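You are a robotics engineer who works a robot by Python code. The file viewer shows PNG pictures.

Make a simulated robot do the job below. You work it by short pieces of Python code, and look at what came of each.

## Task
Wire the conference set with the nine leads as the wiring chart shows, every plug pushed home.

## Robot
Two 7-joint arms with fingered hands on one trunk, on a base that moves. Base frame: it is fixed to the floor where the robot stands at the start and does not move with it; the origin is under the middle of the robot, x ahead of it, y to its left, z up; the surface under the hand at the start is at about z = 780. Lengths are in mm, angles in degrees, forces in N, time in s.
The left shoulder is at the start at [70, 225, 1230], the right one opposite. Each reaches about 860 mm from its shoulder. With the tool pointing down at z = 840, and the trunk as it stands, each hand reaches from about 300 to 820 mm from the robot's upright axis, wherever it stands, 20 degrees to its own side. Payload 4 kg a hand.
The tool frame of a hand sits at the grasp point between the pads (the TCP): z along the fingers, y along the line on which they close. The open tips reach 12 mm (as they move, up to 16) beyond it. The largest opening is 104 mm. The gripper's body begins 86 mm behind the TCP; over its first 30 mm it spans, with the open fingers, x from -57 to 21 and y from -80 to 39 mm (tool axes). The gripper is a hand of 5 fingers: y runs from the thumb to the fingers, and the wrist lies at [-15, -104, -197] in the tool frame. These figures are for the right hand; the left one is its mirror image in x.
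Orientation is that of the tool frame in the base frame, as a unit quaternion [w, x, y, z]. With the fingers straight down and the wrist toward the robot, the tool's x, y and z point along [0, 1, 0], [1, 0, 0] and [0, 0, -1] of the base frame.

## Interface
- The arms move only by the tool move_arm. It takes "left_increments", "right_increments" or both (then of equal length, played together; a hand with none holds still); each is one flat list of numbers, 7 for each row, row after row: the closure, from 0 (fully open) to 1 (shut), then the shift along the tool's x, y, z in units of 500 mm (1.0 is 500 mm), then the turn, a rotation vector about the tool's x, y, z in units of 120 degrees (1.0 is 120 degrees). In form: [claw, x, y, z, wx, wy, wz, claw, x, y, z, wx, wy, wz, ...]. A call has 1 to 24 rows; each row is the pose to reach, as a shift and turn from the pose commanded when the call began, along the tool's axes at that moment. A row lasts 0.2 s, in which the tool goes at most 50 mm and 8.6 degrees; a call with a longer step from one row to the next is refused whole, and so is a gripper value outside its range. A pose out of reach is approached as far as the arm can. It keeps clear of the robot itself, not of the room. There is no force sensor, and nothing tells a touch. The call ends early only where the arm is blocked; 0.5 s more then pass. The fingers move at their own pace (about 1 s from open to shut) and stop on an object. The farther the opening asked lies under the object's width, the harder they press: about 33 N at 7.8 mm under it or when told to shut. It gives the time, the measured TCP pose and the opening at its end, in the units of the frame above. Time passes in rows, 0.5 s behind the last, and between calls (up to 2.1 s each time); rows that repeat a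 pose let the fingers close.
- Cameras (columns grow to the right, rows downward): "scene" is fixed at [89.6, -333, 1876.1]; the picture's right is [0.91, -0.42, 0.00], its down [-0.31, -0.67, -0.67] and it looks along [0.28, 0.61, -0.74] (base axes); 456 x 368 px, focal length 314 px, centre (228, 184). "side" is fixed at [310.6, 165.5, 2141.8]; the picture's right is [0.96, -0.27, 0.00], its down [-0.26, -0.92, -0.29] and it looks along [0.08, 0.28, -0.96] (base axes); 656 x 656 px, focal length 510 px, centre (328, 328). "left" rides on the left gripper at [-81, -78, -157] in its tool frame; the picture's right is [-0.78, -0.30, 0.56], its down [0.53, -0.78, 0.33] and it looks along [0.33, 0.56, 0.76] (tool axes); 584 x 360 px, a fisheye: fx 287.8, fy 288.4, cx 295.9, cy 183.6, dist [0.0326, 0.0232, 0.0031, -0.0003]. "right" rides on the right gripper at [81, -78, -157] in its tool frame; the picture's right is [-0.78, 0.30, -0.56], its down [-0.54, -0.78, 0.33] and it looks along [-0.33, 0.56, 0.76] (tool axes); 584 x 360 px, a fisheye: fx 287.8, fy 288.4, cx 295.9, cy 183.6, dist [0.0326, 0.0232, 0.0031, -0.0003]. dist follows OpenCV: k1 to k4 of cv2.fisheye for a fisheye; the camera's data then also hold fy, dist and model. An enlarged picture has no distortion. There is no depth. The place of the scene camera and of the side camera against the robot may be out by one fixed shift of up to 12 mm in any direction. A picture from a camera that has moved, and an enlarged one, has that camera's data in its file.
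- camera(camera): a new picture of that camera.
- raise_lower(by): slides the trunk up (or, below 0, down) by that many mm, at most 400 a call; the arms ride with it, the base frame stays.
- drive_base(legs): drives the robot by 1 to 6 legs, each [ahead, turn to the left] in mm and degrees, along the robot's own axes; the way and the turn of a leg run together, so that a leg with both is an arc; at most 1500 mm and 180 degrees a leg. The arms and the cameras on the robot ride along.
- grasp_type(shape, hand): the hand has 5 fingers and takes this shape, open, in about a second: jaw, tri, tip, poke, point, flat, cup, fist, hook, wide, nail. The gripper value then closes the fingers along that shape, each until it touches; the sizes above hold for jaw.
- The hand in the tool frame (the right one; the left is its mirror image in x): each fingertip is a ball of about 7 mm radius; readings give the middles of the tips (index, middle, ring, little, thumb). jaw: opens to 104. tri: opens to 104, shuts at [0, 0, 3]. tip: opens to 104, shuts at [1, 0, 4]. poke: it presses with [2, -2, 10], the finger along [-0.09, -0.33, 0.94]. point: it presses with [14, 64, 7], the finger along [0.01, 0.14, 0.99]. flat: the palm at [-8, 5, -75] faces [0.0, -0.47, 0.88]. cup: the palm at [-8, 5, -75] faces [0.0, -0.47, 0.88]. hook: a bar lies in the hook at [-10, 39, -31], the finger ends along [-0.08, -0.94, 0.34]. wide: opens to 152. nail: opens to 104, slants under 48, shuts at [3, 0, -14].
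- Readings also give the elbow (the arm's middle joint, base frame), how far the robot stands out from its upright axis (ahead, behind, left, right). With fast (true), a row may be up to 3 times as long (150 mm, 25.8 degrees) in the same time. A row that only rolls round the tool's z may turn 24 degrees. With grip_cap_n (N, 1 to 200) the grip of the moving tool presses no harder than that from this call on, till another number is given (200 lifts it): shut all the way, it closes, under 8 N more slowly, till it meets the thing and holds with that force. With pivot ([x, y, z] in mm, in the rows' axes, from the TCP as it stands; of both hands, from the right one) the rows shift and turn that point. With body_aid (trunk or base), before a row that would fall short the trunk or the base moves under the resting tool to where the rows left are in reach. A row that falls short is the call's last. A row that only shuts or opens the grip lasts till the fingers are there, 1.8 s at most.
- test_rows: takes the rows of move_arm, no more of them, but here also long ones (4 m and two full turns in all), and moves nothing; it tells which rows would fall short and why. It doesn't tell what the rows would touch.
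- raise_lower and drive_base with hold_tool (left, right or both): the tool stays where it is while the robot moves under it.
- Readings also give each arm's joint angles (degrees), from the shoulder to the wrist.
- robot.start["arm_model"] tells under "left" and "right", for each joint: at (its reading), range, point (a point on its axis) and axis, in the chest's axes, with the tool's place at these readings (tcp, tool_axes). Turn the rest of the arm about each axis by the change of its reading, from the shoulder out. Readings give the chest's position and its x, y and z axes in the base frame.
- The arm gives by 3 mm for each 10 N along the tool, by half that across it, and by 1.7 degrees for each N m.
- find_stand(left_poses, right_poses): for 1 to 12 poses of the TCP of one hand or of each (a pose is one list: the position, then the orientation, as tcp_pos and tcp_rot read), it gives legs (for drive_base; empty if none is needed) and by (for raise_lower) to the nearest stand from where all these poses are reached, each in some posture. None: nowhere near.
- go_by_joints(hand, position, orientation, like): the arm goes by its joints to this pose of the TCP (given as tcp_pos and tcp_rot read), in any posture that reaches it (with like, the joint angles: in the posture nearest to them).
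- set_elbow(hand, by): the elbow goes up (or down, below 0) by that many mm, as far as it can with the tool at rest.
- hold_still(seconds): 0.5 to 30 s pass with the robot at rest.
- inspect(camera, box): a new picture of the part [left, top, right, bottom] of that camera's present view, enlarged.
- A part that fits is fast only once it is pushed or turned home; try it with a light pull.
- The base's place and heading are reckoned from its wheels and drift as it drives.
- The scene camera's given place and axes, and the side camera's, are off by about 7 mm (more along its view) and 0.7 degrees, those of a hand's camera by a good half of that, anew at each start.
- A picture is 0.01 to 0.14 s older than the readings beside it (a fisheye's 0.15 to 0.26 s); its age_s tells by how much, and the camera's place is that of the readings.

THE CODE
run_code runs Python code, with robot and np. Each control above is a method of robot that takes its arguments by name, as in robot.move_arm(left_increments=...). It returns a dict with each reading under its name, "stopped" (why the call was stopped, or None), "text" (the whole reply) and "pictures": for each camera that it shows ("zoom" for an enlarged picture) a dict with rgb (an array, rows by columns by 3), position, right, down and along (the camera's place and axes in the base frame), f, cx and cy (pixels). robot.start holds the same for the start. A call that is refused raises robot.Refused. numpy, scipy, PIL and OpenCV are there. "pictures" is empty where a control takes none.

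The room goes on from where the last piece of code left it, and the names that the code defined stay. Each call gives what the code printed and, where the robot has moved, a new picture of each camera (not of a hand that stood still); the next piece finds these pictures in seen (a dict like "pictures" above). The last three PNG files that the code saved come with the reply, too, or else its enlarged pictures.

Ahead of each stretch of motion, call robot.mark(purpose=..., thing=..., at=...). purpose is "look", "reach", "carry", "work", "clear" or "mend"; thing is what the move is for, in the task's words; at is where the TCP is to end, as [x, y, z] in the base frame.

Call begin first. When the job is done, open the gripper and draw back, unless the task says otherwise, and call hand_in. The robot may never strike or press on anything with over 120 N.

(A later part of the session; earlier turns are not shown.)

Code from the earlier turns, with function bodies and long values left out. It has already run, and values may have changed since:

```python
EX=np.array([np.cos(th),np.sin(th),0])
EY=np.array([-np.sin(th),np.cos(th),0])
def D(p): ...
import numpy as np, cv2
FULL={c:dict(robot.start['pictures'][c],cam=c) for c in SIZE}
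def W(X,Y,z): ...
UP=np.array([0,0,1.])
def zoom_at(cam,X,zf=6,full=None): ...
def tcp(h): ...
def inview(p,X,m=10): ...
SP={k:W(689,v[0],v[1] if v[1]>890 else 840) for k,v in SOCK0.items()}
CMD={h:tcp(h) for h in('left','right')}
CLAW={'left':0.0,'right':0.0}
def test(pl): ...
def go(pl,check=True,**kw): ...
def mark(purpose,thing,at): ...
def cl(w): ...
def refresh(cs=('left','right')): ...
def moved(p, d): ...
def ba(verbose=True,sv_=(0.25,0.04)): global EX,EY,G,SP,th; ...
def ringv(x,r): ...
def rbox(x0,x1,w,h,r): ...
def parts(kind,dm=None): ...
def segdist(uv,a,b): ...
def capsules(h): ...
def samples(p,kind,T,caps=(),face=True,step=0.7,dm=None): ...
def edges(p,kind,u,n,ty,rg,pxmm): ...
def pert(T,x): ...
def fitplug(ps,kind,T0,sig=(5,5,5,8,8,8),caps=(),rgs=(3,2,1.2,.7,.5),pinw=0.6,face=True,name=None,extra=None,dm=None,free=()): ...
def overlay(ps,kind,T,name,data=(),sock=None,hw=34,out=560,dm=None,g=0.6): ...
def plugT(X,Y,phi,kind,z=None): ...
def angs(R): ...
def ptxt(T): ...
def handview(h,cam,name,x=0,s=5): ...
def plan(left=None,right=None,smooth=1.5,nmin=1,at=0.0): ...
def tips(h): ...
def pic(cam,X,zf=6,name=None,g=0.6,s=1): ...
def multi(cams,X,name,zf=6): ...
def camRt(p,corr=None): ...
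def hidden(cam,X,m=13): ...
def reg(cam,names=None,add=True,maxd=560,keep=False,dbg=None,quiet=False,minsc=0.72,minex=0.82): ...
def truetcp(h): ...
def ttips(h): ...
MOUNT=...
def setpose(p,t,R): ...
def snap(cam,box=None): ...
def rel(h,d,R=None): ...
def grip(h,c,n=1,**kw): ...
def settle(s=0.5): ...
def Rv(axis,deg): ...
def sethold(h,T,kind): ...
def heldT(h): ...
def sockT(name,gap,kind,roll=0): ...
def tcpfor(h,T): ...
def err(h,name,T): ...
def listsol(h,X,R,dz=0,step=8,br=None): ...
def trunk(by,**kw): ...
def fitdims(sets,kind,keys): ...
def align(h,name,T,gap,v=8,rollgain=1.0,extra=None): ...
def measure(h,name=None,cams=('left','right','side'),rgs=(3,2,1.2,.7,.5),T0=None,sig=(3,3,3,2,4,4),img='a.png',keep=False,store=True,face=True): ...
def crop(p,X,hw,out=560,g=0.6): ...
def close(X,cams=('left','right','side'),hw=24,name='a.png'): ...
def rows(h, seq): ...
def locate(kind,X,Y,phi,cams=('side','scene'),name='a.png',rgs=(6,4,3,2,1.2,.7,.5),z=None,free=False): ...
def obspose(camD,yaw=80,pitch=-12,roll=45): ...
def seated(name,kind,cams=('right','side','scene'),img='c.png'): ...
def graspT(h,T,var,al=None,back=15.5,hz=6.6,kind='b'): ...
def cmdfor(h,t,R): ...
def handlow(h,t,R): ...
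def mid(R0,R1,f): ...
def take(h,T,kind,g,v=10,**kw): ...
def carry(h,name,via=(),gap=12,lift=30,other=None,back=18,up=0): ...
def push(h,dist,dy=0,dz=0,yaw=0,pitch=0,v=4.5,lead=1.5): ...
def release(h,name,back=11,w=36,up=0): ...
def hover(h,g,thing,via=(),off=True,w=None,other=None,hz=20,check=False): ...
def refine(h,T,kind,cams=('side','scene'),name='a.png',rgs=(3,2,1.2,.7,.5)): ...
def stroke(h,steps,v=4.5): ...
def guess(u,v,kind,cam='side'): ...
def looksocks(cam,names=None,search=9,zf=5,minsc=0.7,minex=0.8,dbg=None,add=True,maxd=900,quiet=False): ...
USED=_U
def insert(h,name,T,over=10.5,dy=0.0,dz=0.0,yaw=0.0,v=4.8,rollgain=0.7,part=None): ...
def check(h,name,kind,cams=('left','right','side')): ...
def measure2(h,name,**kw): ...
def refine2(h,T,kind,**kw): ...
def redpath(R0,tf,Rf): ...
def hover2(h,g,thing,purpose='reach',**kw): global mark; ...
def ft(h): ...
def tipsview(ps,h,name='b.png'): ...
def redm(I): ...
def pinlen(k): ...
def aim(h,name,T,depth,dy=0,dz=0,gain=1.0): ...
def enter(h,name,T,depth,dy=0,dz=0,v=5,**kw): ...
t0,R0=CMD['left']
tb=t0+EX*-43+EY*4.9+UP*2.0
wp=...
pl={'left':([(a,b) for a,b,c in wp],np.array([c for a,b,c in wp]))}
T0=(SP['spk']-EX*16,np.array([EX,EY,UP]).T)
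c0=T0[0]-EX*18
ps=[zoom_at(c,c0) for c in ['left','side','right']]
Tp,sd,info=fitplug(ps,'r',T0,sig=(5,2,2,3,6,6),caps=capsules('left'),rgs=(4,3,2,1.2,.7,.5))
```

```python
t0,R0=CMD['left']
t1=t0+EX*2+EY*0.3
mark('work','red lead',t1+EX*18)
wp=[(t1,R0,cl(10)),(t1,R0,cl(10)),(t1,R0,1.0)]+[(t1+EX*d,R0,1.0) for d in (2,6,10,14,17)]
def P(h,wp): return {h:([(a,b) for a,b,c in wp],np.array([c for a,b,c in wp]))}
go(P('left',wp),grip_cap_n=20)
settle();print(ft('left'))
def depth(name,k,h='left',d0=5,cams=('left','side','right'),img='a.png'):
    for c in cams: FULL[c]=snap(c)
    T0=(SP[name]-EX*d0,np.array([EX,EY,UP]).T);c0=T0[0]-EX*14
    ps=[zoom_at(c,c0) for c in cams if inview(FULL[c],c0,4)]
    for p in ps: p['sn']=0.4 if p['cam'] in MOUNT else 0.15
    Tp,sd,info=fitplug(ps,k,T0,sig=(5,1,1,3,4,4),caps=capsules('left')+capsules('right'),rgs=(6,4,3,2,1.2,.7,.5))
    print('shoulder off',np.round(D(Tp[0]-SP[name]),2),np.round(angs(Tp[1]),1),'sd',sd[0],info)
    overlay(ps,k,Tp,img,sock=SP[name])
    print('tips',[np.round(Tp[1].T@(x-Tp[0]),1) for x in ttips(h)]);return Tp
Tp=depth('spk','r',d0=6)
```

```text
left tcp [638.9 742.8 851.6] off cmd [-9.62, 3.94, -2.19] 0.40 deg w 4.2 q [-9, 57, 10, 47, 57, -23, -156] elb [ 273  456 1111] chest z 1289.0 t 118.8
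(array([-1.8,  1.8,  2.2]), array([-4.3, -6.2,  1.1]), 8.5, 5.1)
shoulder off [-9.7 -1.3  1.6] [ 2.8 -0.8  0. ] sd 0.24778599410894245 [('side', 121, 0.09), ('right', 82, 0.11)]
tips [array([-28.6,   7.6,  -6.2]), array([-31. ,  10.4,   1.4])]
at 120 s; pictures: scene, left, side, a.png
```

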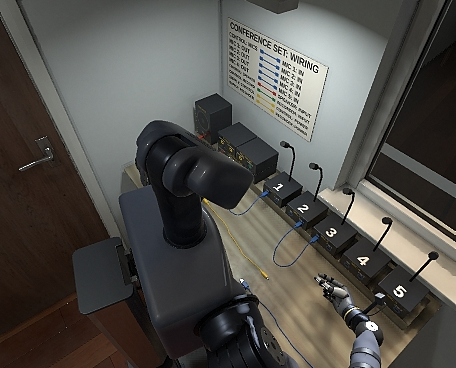

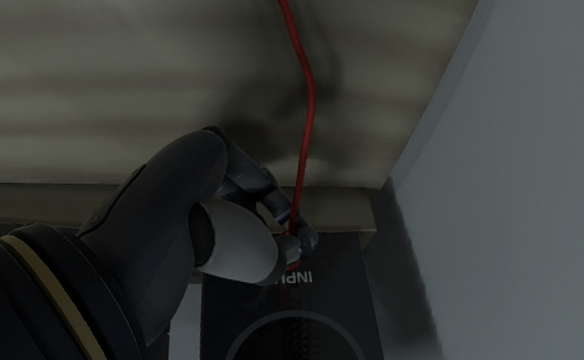

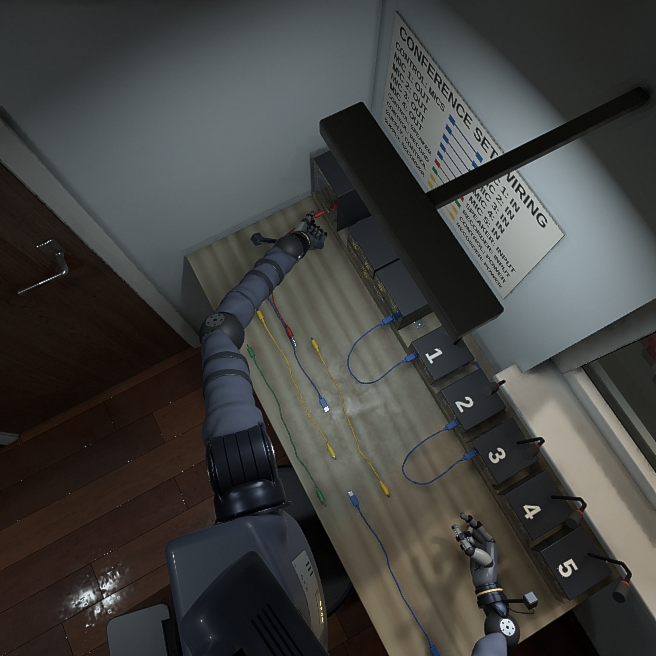

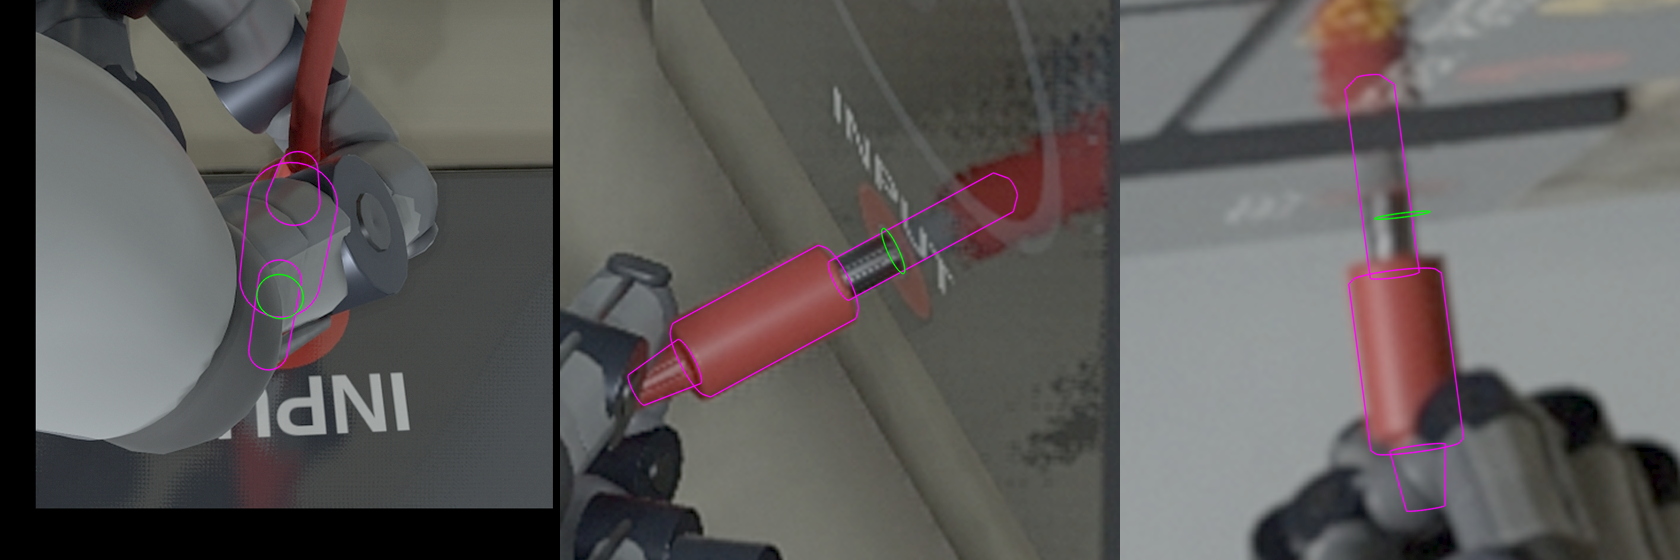

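```python
t0,R0=CMD['left']   # unloaded tips would be at X=-31.4-15.8+17=-30.2 from the face
t1=t0-EX*13.5-EY*0.8
mark('mend','red lead',t1)
wp=[(t0-EX*4,R0,cl(12)),(t0-EX*9,R0,cl(12)),(t1,R0,cl(12)),(t1,R0,cl(5)),(t1,R0,cl(5))]
go(P('left',wp),grip_cap_n=200)
settle();print(ft('left'))
Tp=depth('spk','r',d0=9)
print([np.round(D(x-SP['spk']),1) for x in ttips('left')])
```

```text
left tcp [631.2 737.6 853.6] off cmd [-3.86, -0.48, -0.19] 0.45 deg w 5.2 q [-14, 57, 12, 50, 56, -23, -154] elb [ 263  459 1115] chest z 1288.3 t 121.8
(array([-1. ,  6.5,  3.6]), array([-0.5, -9.9,  3.7]), 16.4, 3.6)
shoulder off [-10.   -0.8   1.5] [ 1.3 -0.8  0. ] sd 0.22839993046149012 [('side', 122, 0.09), ('right', 107, 0.04)]
tips [array([-35.2,   1. ,  -8.6]), array([-34.9,   4.1,   7.5])]
[array([-45.4,  -0.6,  -6.7]), array([-44.9,   2.6,   9.4])]
at 122 s; pictures: scene, left, side, a.png
```

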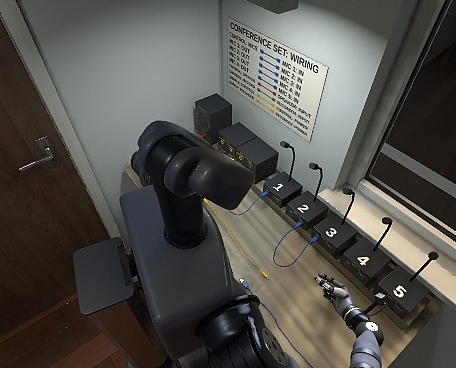

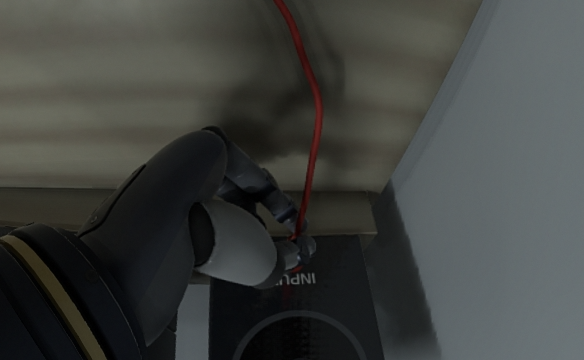

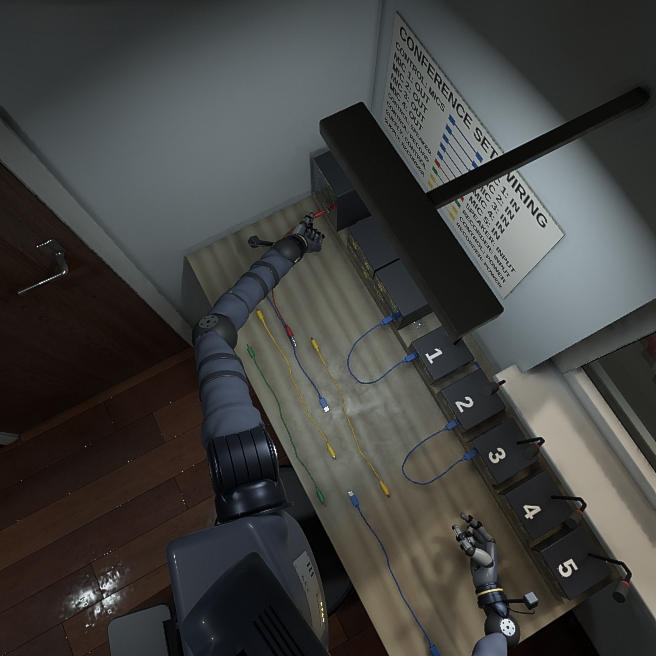

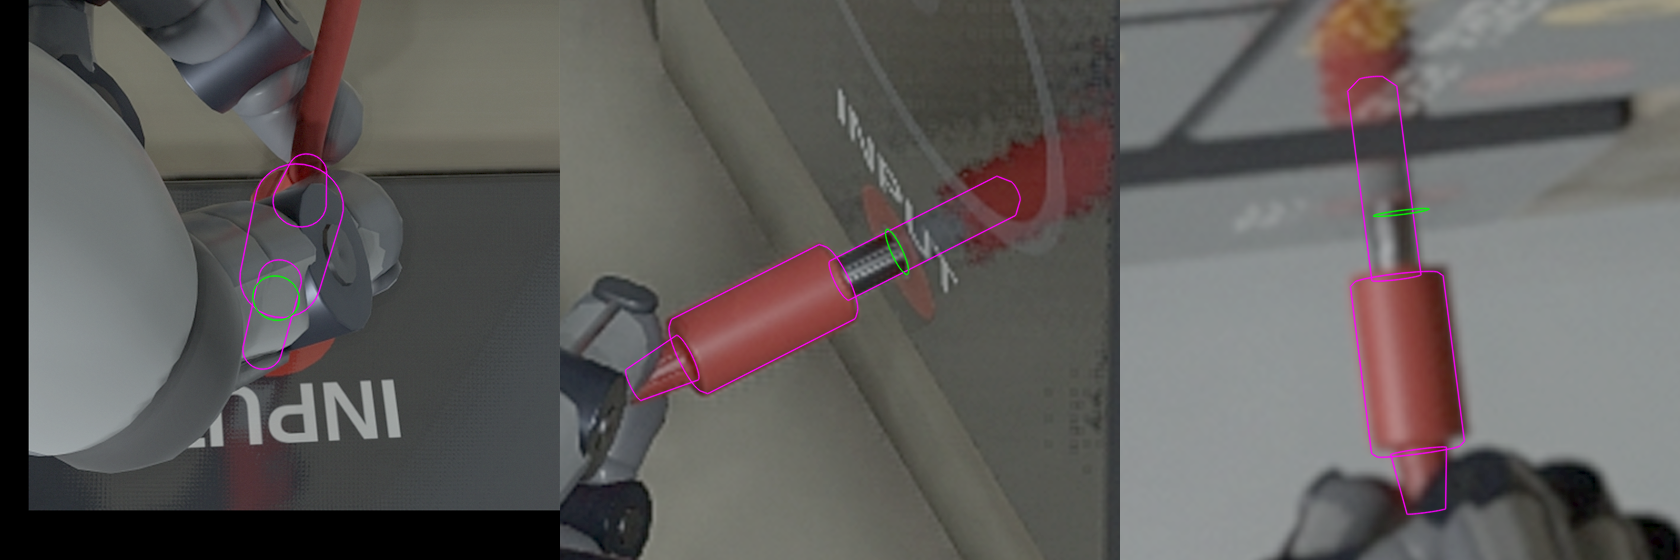

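```python
t0,R0=CMD['left'];c=CLAW['left']
mark('work','red lead',t0+EX*19)
wp=[(t0+EX*d+EY*y-UP*0.4,R0,c) for d,y in ((2,-2.0),(5,-2.2),(9,-1.8),(13,-1.4),(16,-1.2))]
go(P('left',wp))
settle();print(ft('left'))
Tp=depth('spk','r',d0=4)
print([np.round(D(x-SP['spk']),1) for x in ttips('left')])
```

```text
left tcp [638.3 735.4 851.6] off cmd [-12.77, -1.5, -1.79] 0.46 deg w 2.6 q [-9, 57, 9, 47, 56, -23, -154] elb [ 276  454 1109] chest z 1289.5 t 124.0
(array([-1. ,  6.5,  3.6]), array([ -3.7, -11.8,   3.5]), 18.5, 2.5)
shoulder off [-5.2  0.   0.1] [ 0.3  0.3 -0. ] sd 0.5709957228801298 [('side', 72, 0.08), ('right', 45, 0.05)]
tips [array([-28.3,  -1.7,  -8.4]), array([-29.9,   4. ,   9.1])]
[array([-33.4,  -1.9,  -8.5]), array([-35.2,   3.8,   9. ])]
at 124 s; pictures: scene, left, side, a.png
```

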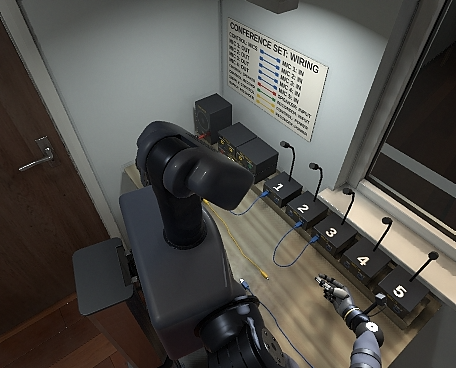

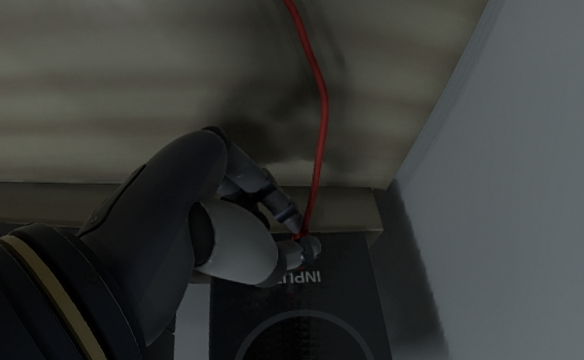

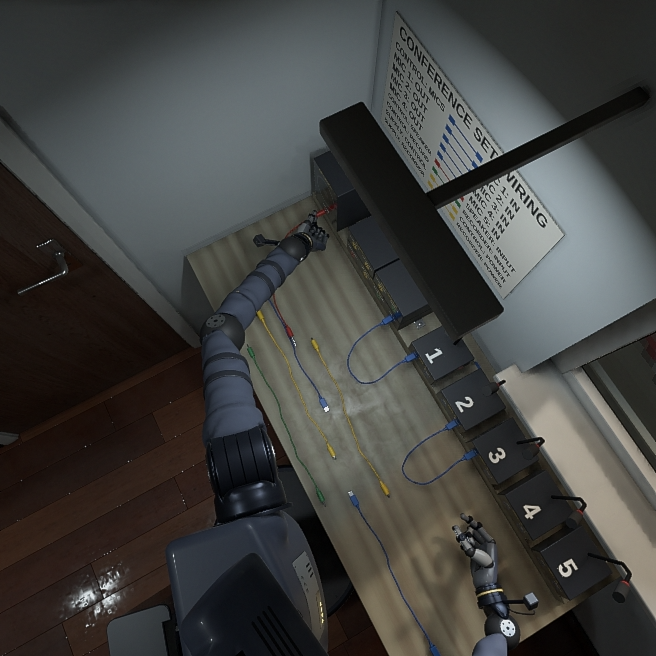

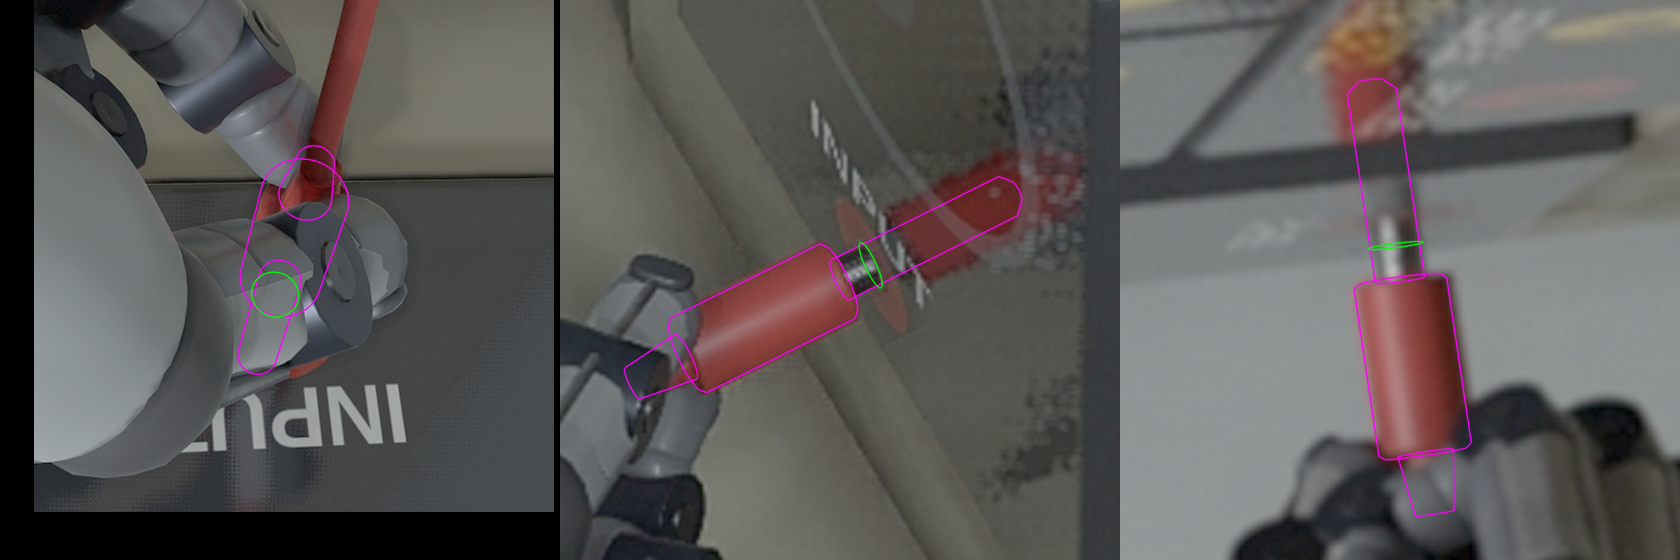

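```python
t0,R0=CMD['left'];c=CLAW['left']
mark('work','red lead',t0+EX*7)
wp=[(t0+EX*d+EY*y+UP*z,R0,c) for d,y,z in ((1.5,1.5,-0.8),(4.5,2.0,-1.0),(7,2.3,-1.0))]
go(P('left',wp))
settle();print(ft('left'))
Tp=depth('spk','r',d0=2)
print([np.round(D(x-SP['spk']),1) for x in ttips('left')])
```

```text
left tcp [648.5 737.9 851.4] off cmd [-9.57, -1.28, -0.99] 0.28 deg w 2.9 q [-6, 57, 7, 44, 58, -23, -158] elb [ 287  448 1109] chest z 1288.4 t 125.6
(array([-0.8,  9.2,  5.3]), array([ -2. , -13.1,   4.1]), 22.4, 2.8)
shoulder off [-1.8 -0.7  0.8] [ 1.7 -0.8  0. ] sd 1.17192827409181 [('left', 17, 0.11), ('side', 42, 0.1), ('right', 5, 0.51)]
tips [array([-18.7,   2.8, -12. ]), array([-20.4,   7.5,   9.8])]
[array([-20.8,   1.6, -10.9]), array([-22.4,   6.3,  10.9])]
at 126 s; pictures: scene, left, side, a.png
```

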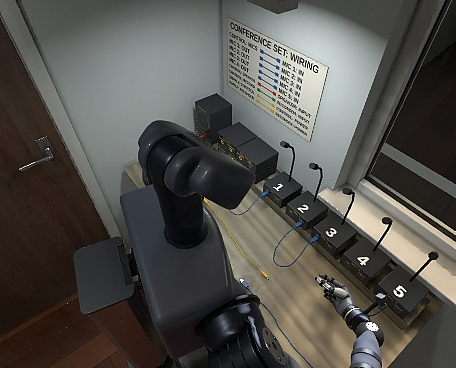

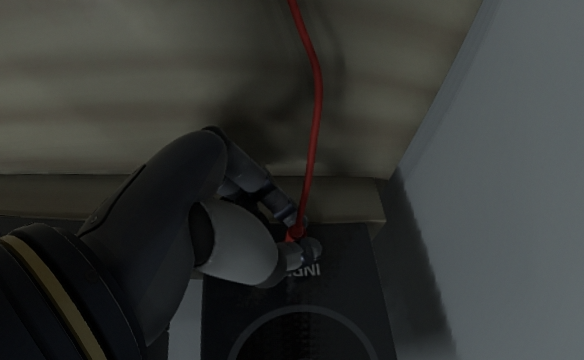

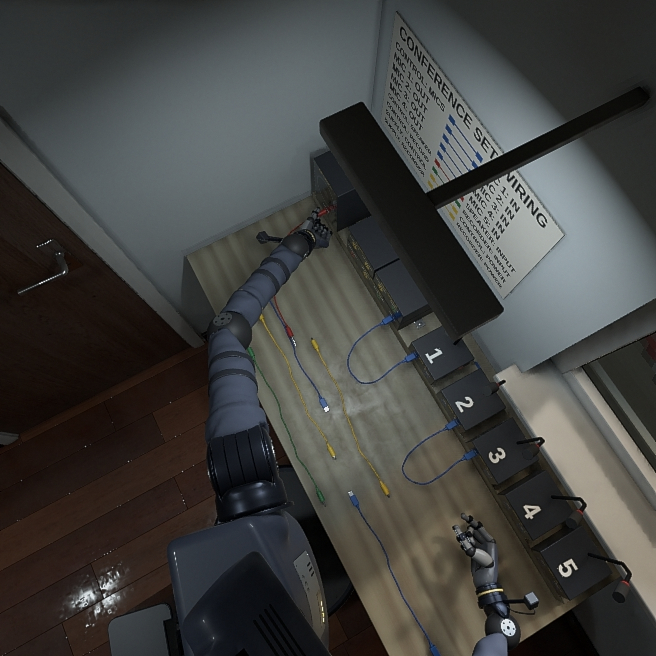

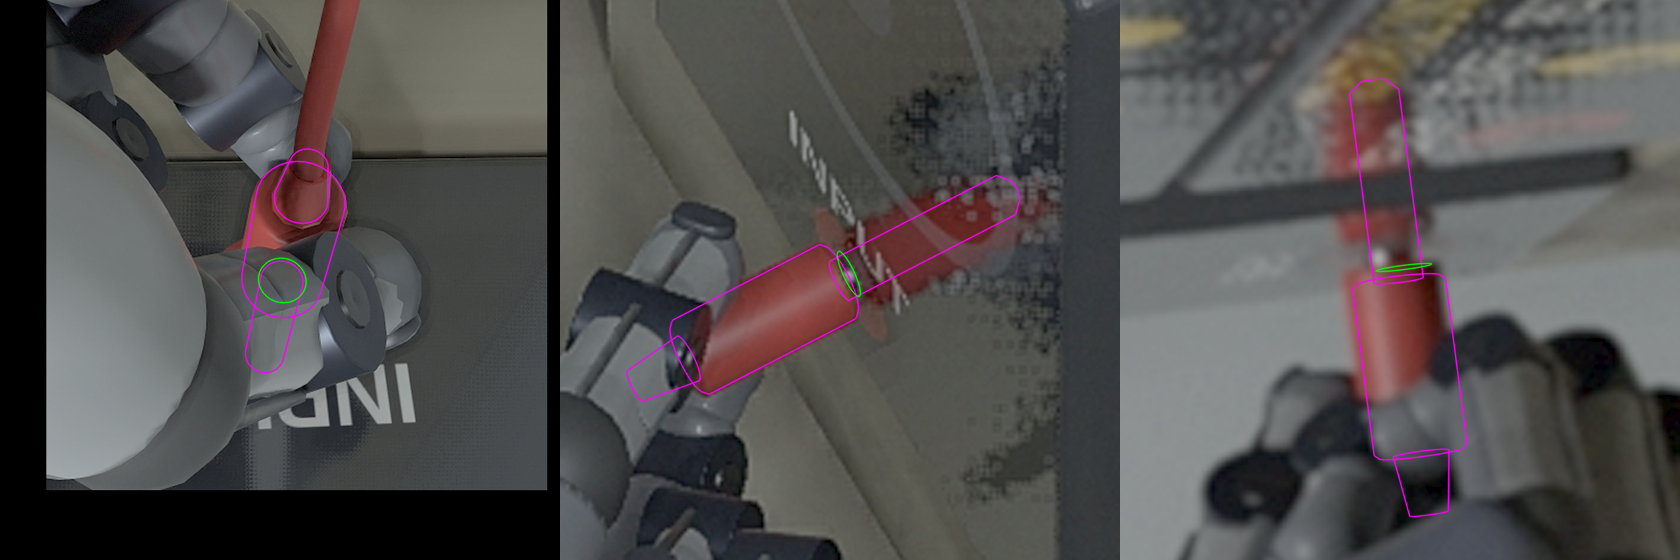

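```python
t0,R0=CMD['left']
mark('work','red lead',t0+EX*6)
wp=[(t0-EY*0.5,R0,1.0),(t0-EY*0.5,R0,1.0)]+[(t0+EX*d+EY*y,R0,1.0) for d,y in ((2,-0.5),(4,0),(6,0.3))]
go(P('left',wp))
settle();print(ft('left'))
Tp=depth('spk','r',d0=1)
print([np.round(D(x-SP['spk']),1) for x in ttips('left')])
```

```text
left tcp [656.1 742.8 851.2] off cmd [-7.89, 3.34, -1.19] 0.49 deg w 2.4 q [-2, 57, 6, 41, 58, -23, -160] elb [ 302  448 1108] chest z 1289.1 t 127.7
(array([-2. ,  3.9,  2.8]), array([-2.7, -8.3,  1.6]), 12.3, 1.8)
shoulder off [-1.6 -0.2 -0.1] [ 2.   0.9 -0. ] sd 0.8248117475229539 [('side', 43, 0.09)]
tips [array([-19.7,   6.8,  -6.2]), array([-20.6,   9. ,   5.9])]
[array([-21.4,   5.9,  -6.6]), array([-22.6,   8.1,   5.4])]
at 128 s; pictures: scene, left, side, a.png
```

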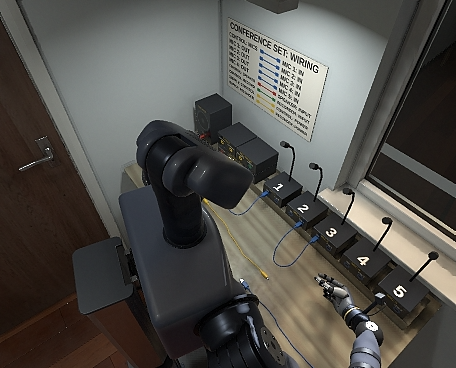

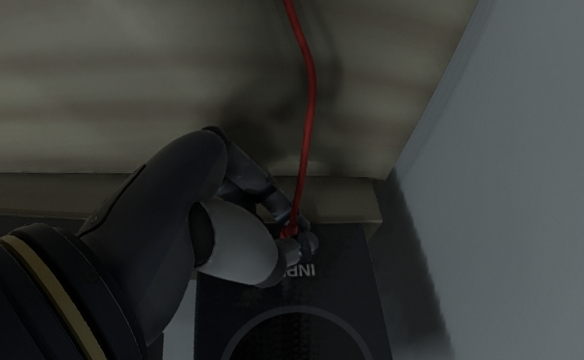

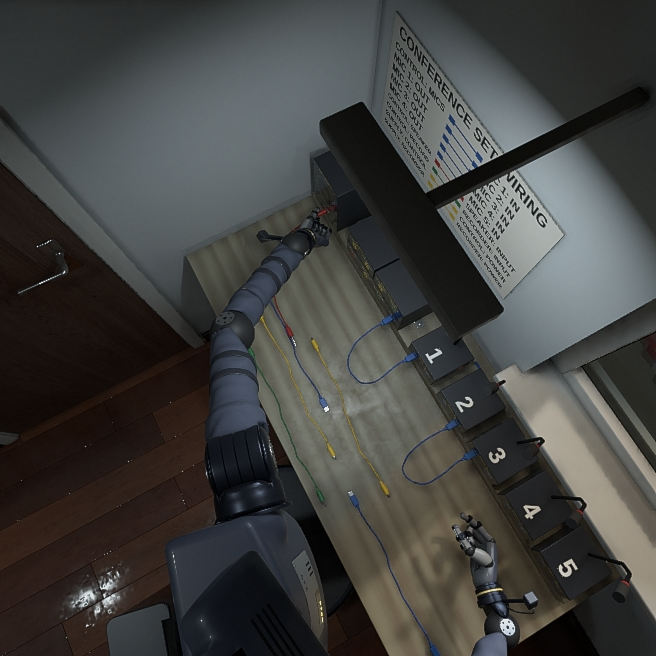

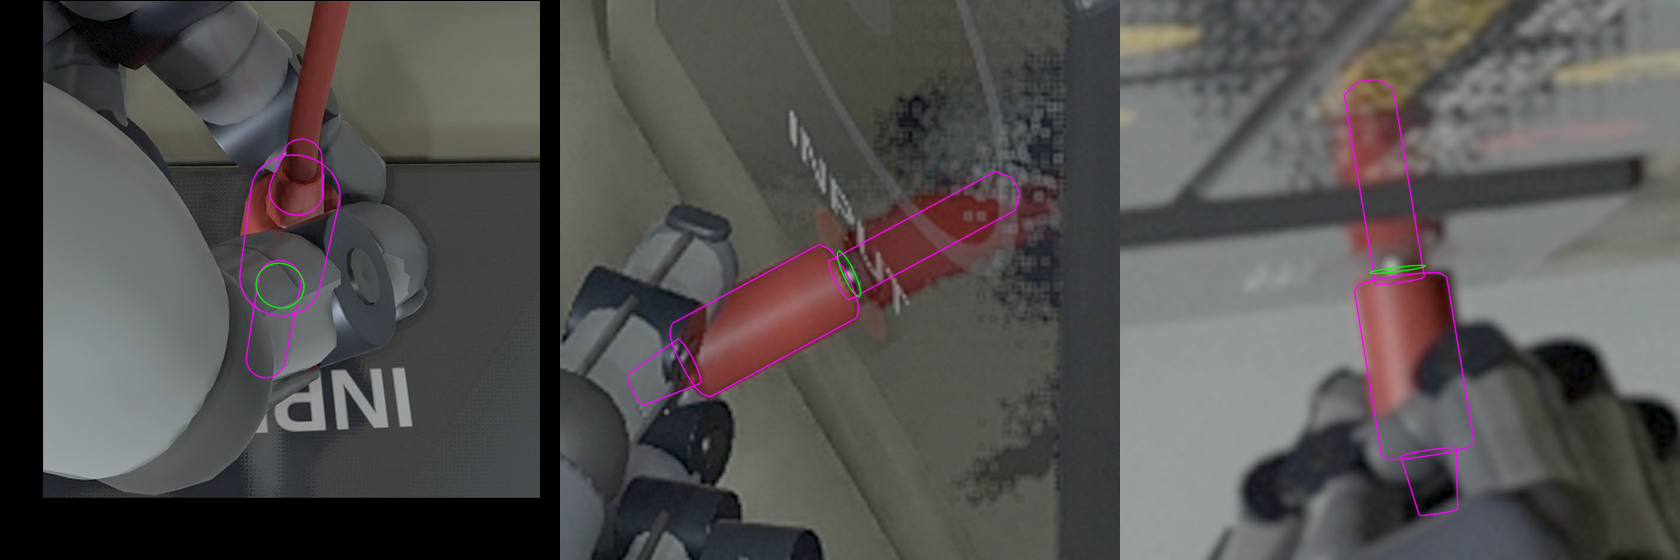

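```python
t0,R0=CMD['left']
t1=t0-EX*3-EY*2.5
mark('mend','red lead',t1)
wp=[(t0-EX*3-EY*1,R0,cl(22)),(t1,R0,cl(22)),(t1,R0,cl(22)),(t1,R0,1.0)]
go(P('left',wp),grip_cap_n=25)
settle();print(ft('left'))
Tp=depth('spk','r',d0=1.7)
print([np.round(D(x-SP['spk']),1) for x in ttips('left')])
```

```text
left tcp [658.4 736.5 853.2] off cmd [-2.62, -0.41, 0.81] 0.26 deg w 6.2 q [-4, 57, 6, 44, 57, -23, -157] elb [ 293  450 1109] chest z 1288.8 t 130.5
(array([-2. ,  8.9,  3.9]), array([  0. , -12.1,   3.4]), 21.1, 4.3)
shoulder off [-2.5 -1.2  0.1] [-0.9 -5.2 -0. ] sd 2.290657811964404 [('left', 30, 0.16), ('side', 19, 0.09), ('right', 6, 0.14)]
tips [array([-15.1,  -0.1, -10.9]), array([-15.9,   2.5,  10. ])]
[array([-18.5,  -1.1,  -9.4]), array([-17.4,   1.5,  11.5])]
at 131 s; pictures: scene, left, side, a.png
```

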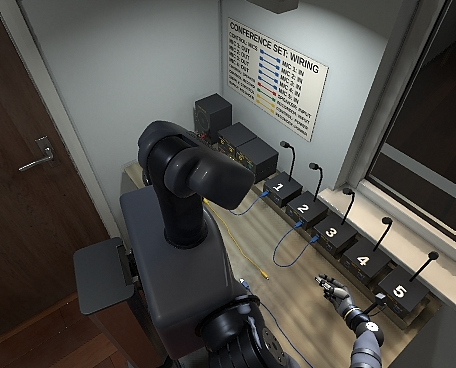

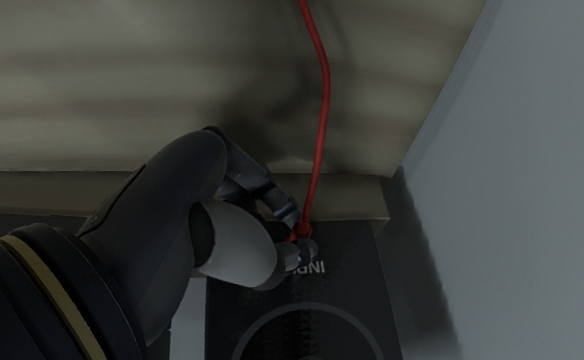

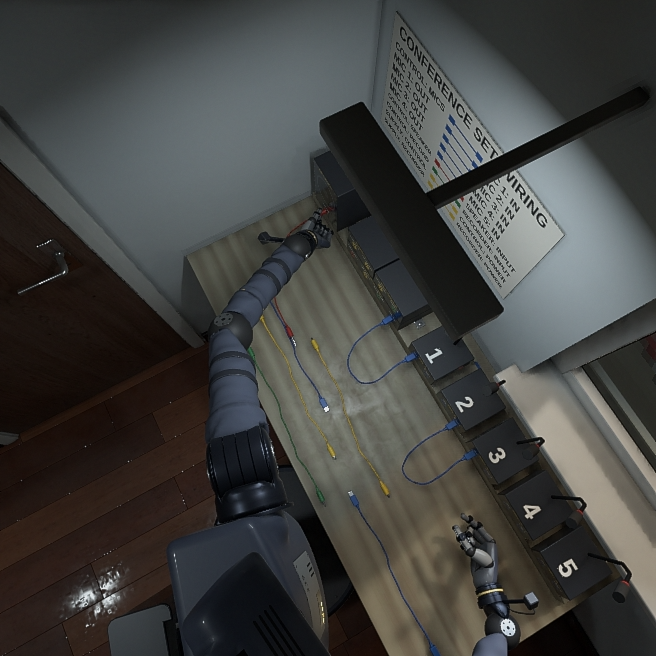

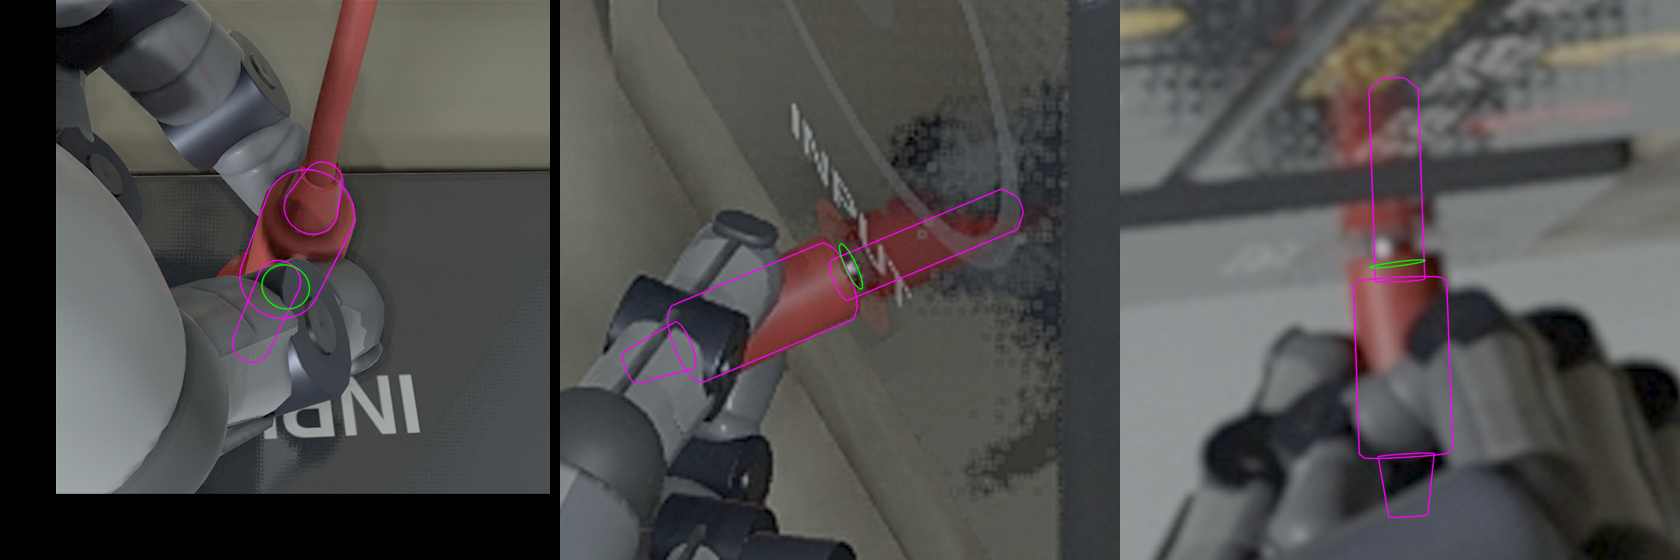

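```python
t0,R0=CMD['left']
mark('work','red lead',t0+EX*12)
wp=[(t0+EX*d+EY*d*0.1,R0,1.0) for d in (3,6.5,10,12)]
go(P('left',wp))
settle();print(ft('left'))
Tp=depth('spk','r',d0=1.0)
print([np.round(D(x-SP['spk']),1) for x in ttips('left')])
```

```text
left tcp [661.9 736.3 852.4] off cmd [-11.09, -1.9, 0.01] 0.52 deg w 4.8 q [0, 57, 4, 41, 57, -24, -159] elb [ 304  445 1107] chest z 1288.8 t 132.3
(array([-2.1,  8.2,  4.4]), array([ -1.2, -12. ,   3.3]), 20.2, 4.8)
shoulder off [-2.3 -0.8  0.4] [-0.8 -4.7 -0. ] sd 2.1876395943415554 [('left', 33, 0.13), ('side', 11, 0.02)]
tips [array([-11.6,   0. , -11.2]), array([-13.3,   2.8,   8.8])]
[array([-14.8,  -0.6,  -9.8]), array([-14.8,   2.2,  10.2])]
at 133 s; pictures: scene, left, side, a.png
```

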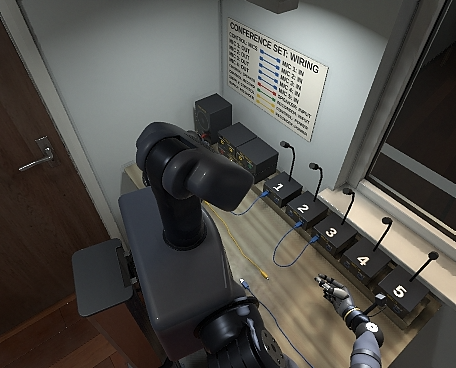

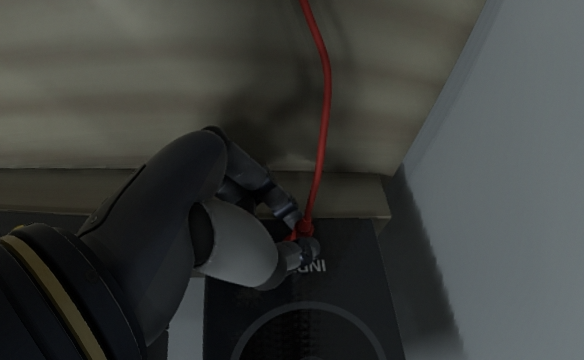

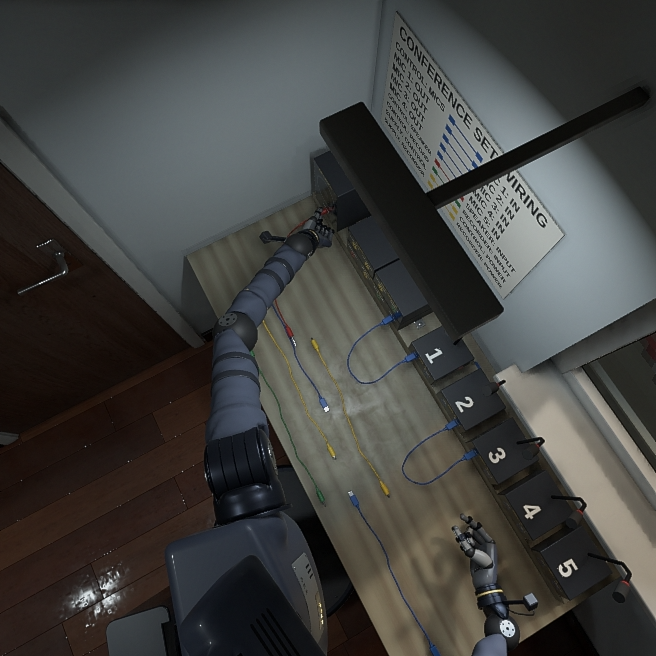

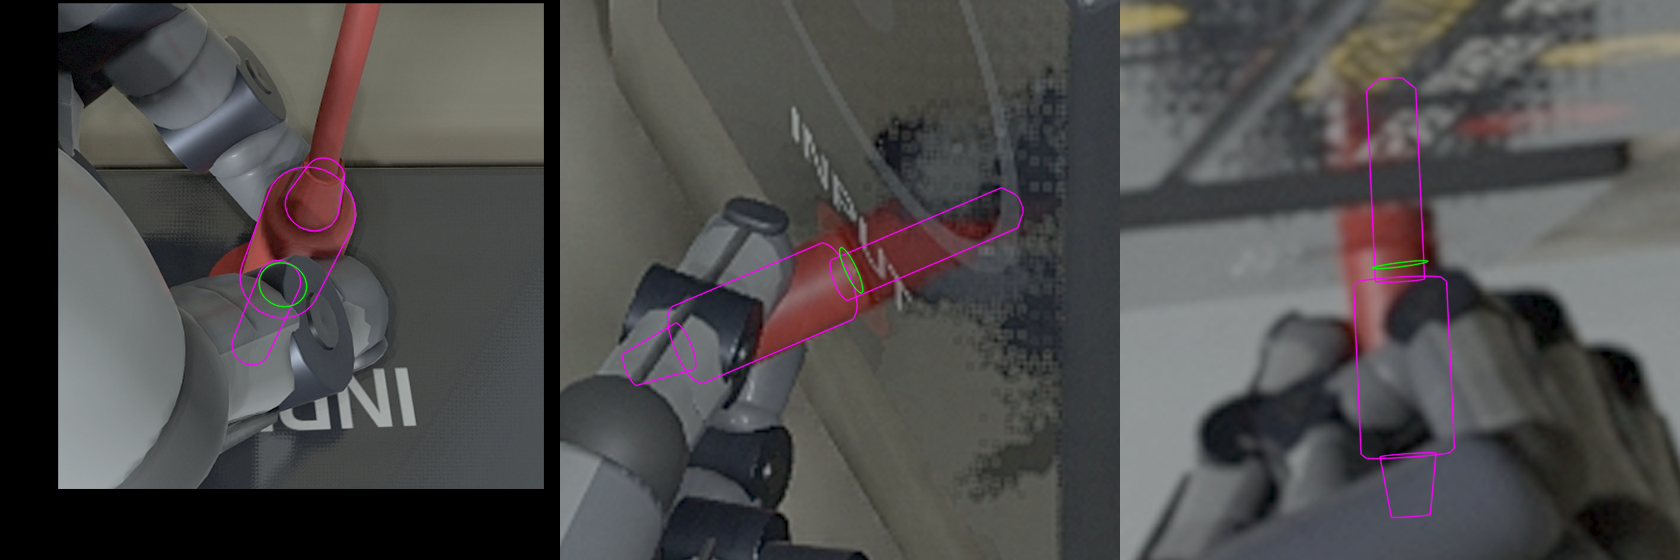

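```python
print(USED)
gs=guess(291,333,'r');print(gs)
TrR=locate('r',*gs,cams=('side','right'),z=788,free=True)
pic('side',TrR[0]+EY*30,zf=4,name='b.png')
```

```text
{'m1in', 'm3in', 'mics', 'm2out'}
guess [427.8 490.7 787. ] -94
(np.float64(427.84223935546265), np.float64(490.7248691671082), np.float64(-93.68995069008102))
shoulder [427.21, 476.04, 787.08] yaw/pitch/roll [-93.4, -0.5, 0.0] centre [428.  489.  787.2] [('side', 197, 0.1), ('right', 111, 0.09)]
at 133 s; pictures: a.png, b.png
```

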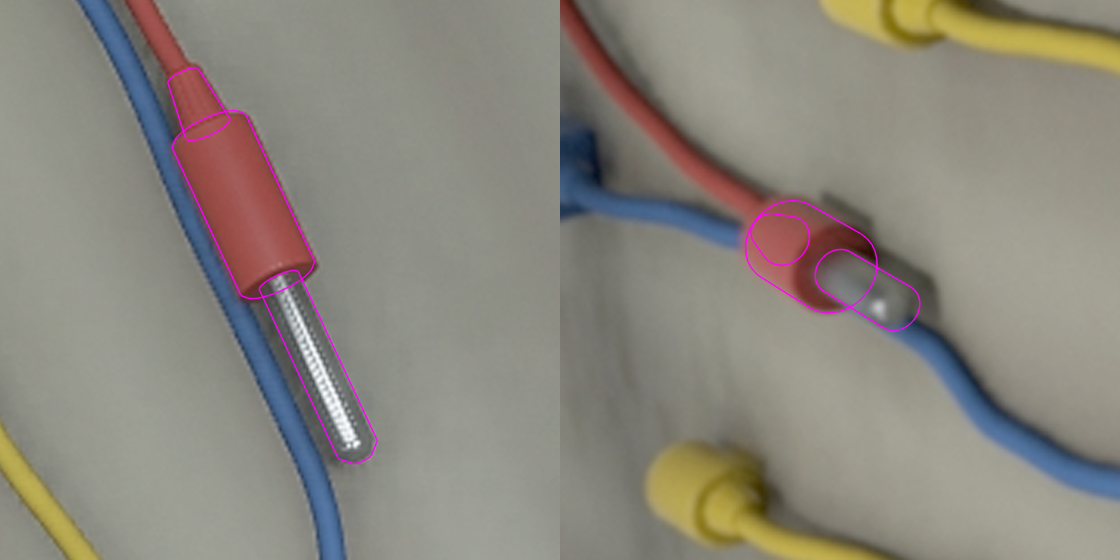

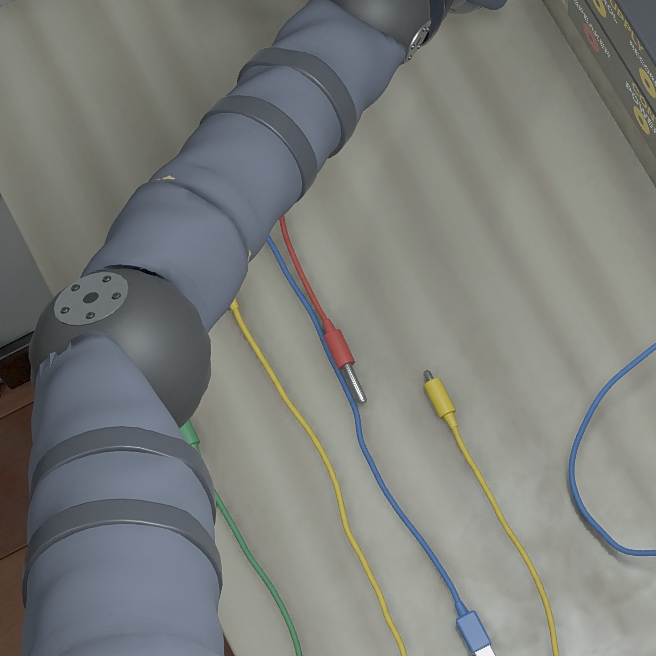

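```python
USED.add('spk')
g=graspT('left',TrR,'I',30,back=15,hz=4.0)
print(D(g[0]),handlow('left',*g))
t0,R0=CMD['left']
gh=cmdfor('left',g[0]+EX*3.5+UP*26,g[1]);print(D(gh[0]), D(cmdfor('left',*g)[0]-g[0]))
def off0(h): # unloaded true-minus-commanded offset
    return W(-3.3,-0.8,-0.6)-W(0,0,0)
print(D(truetcp('left')[0]-tcp('left')[0]))
import dis
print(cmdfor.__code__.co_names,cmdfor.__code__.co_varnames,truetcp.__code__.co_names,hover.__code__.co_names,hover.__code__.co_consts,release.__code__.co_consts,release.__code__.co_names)
```

```text
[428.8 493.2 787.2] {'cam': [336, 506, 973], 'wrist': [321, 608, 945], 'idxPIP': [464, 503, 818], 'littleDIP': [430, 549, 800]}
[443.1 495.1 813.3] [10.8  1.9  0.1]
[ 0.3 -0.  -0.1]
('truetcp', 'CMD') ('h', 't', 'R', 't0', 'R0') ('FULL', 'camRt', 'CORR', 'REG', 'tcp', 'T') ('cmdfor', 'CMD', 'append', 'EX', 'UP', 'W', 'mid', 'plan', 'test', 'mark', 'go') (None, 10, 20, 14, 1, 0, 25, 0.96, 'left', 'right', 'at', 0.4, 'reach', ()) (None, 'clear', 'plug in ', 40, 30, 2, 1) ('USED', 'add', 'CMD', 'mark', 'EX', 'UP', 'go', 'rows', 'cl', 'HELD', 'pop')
at 133 s; pictures: none, as the robot has not moved
```

```python
release('left','spk',back=9,w=30)
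t0,R0=CMD['left']
gh=cmdfor('left',g[0]+EX*3.5+UP*26,g[1])
wp=[(t0-EX*22-EY*35+UP*8,R0,cl(30),22),(W(540,620,900),mid(R0,gh[1],0.3),cl(30)),(W(455,520,880),mid(R0,gh[1],0.85),cl(20)),(*gh,cl(20),16)]
pl=plan(left=wp);print(len(pl['left'][0]),test(pl))
for t,R in pl['left'][0][::3]: print(np.round(D(t)),handlow('left',t,R))
```

```text
left tcp [661.5 737.3 853.3] off cmd [-2.58, -0.86, 0.91] 0.49 deg w 27.5 q [-2, 57, 5, 42, 58, -23, -159] elb [ 300  448 1111] chest z 1287.9 t 134.8
26 True
[660. 732. 854.] {'cam': [478, 694, 949], 'wrist': [529, 608, 987], 'idxPIP': [633, 706, 821], 'littleDIP': [660, 674, 865]}
[620. 685. 869.] {'cam': [444, 637, 969], 'wrist': [504, 564, 1017], 'idxPIP': [597, 653, 840], 'littleDIP': [627, 630, 887]}
[572. 646. 888.] {'cam': [411, 581, 1003], 'wrist': [487, 544, 1068], 'idxPIP': [560, 602, 869], 'littleDIP': [592, 603, 920]}
[532. 611. 898.] {'cam': [390, 540, 1033], 'wrist': [471, 544, 1102], 'idxPIP': [533, 562, 893], 'littleDIP': [563, 586, 941]}
[510. 585. 893.] {'cam': [387, 519, 1047], 'wrist': [461, 564, 1109], 'idxPIP': [525, 539, 901], 'littleDIP': [544, 582, 939]}
[489. 559. 888.] {'cam': [382, 507, 1059], 'wrist': [438, 586, 1103], 'idxPIP': [514, 524, 908], 'littleDIP': [520, 579, 932]}
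[467. 534. 883.] {'cam': [371, 504, 1065], 'wrist': [402, 604, 1084], 'idxPIP': [500, 513, 911], 'littleDIP': [489, 572, 918]}
[449. 512. 860.] {'cam': [357, 505, 1046], 'wrist': [363, 611, 1040], 'idxPIP': [485, 508, 891], 'littleDIP': [461, 563, 884]}
[436. 496. 817.] {'cam': [344, 507, 1003], 'wrist': [331, 609, 978], 'idxPIP': [472, 504, 848], 'littleDIP': [438, 552, 832]}
at 135 s; pictures: scene, left, side
```

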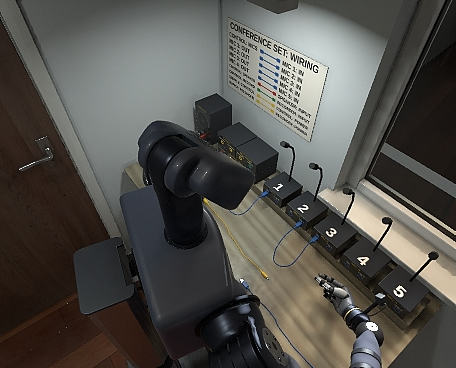

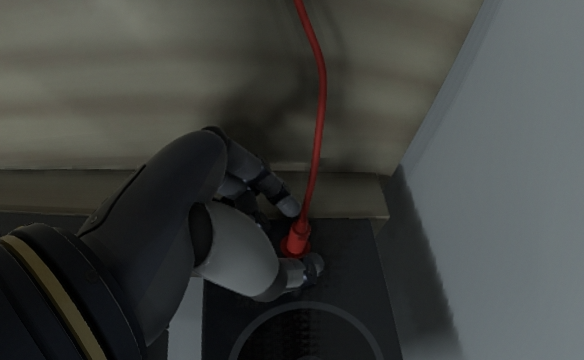

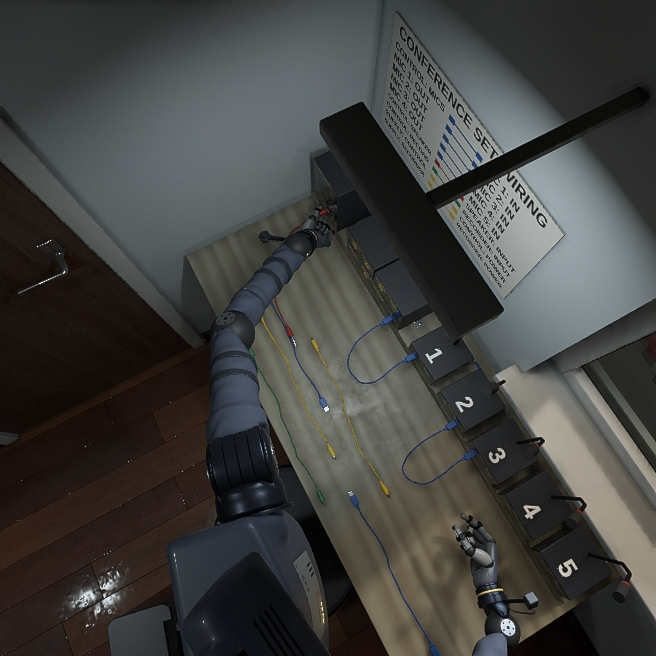

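```python
mark('reach','red lead',gh[0])
go(pl)
T=refine2('left',TrR,'r',cams=('left','right'))
seated('spk','r',cams=('side','right'))
```

```text
left tcp [431.8 493.4 813.2] off cmd [-2.71, -0.64, 0.8] 0.38 deg w 20.5 q [-21, 23, 68, 72, 77, -88, -52] elb [ 162  345 1012] chest z 1289.6 t 140.9
reg left ['record', 'cpower', 'cspk', 'sctl'] [0.65, -0.48, 0.75, 0.01, 0.09, 0.05] rms 0.4
shoulder [428.17, 475.98, 786.3] yaw/pitch/roll [-94.0, -1.1, -0.0] centre [429.1 488.9 786.6] [('left', 141, 0.1), ('right', 112, 0.05)]
tips in plug [[-15.3, 19.1, 22.6], [-14.4, -15.5, 22.0]]
spk shoulder off socket [1.19, 0.04, -0.54] [-1.0, 1.8, 0.0] sd 0.35 [('side', 75, 0.09), ('right', 77, 0.05)]
at 141 s; pictures: scene, left, side, a.png, c.png
```

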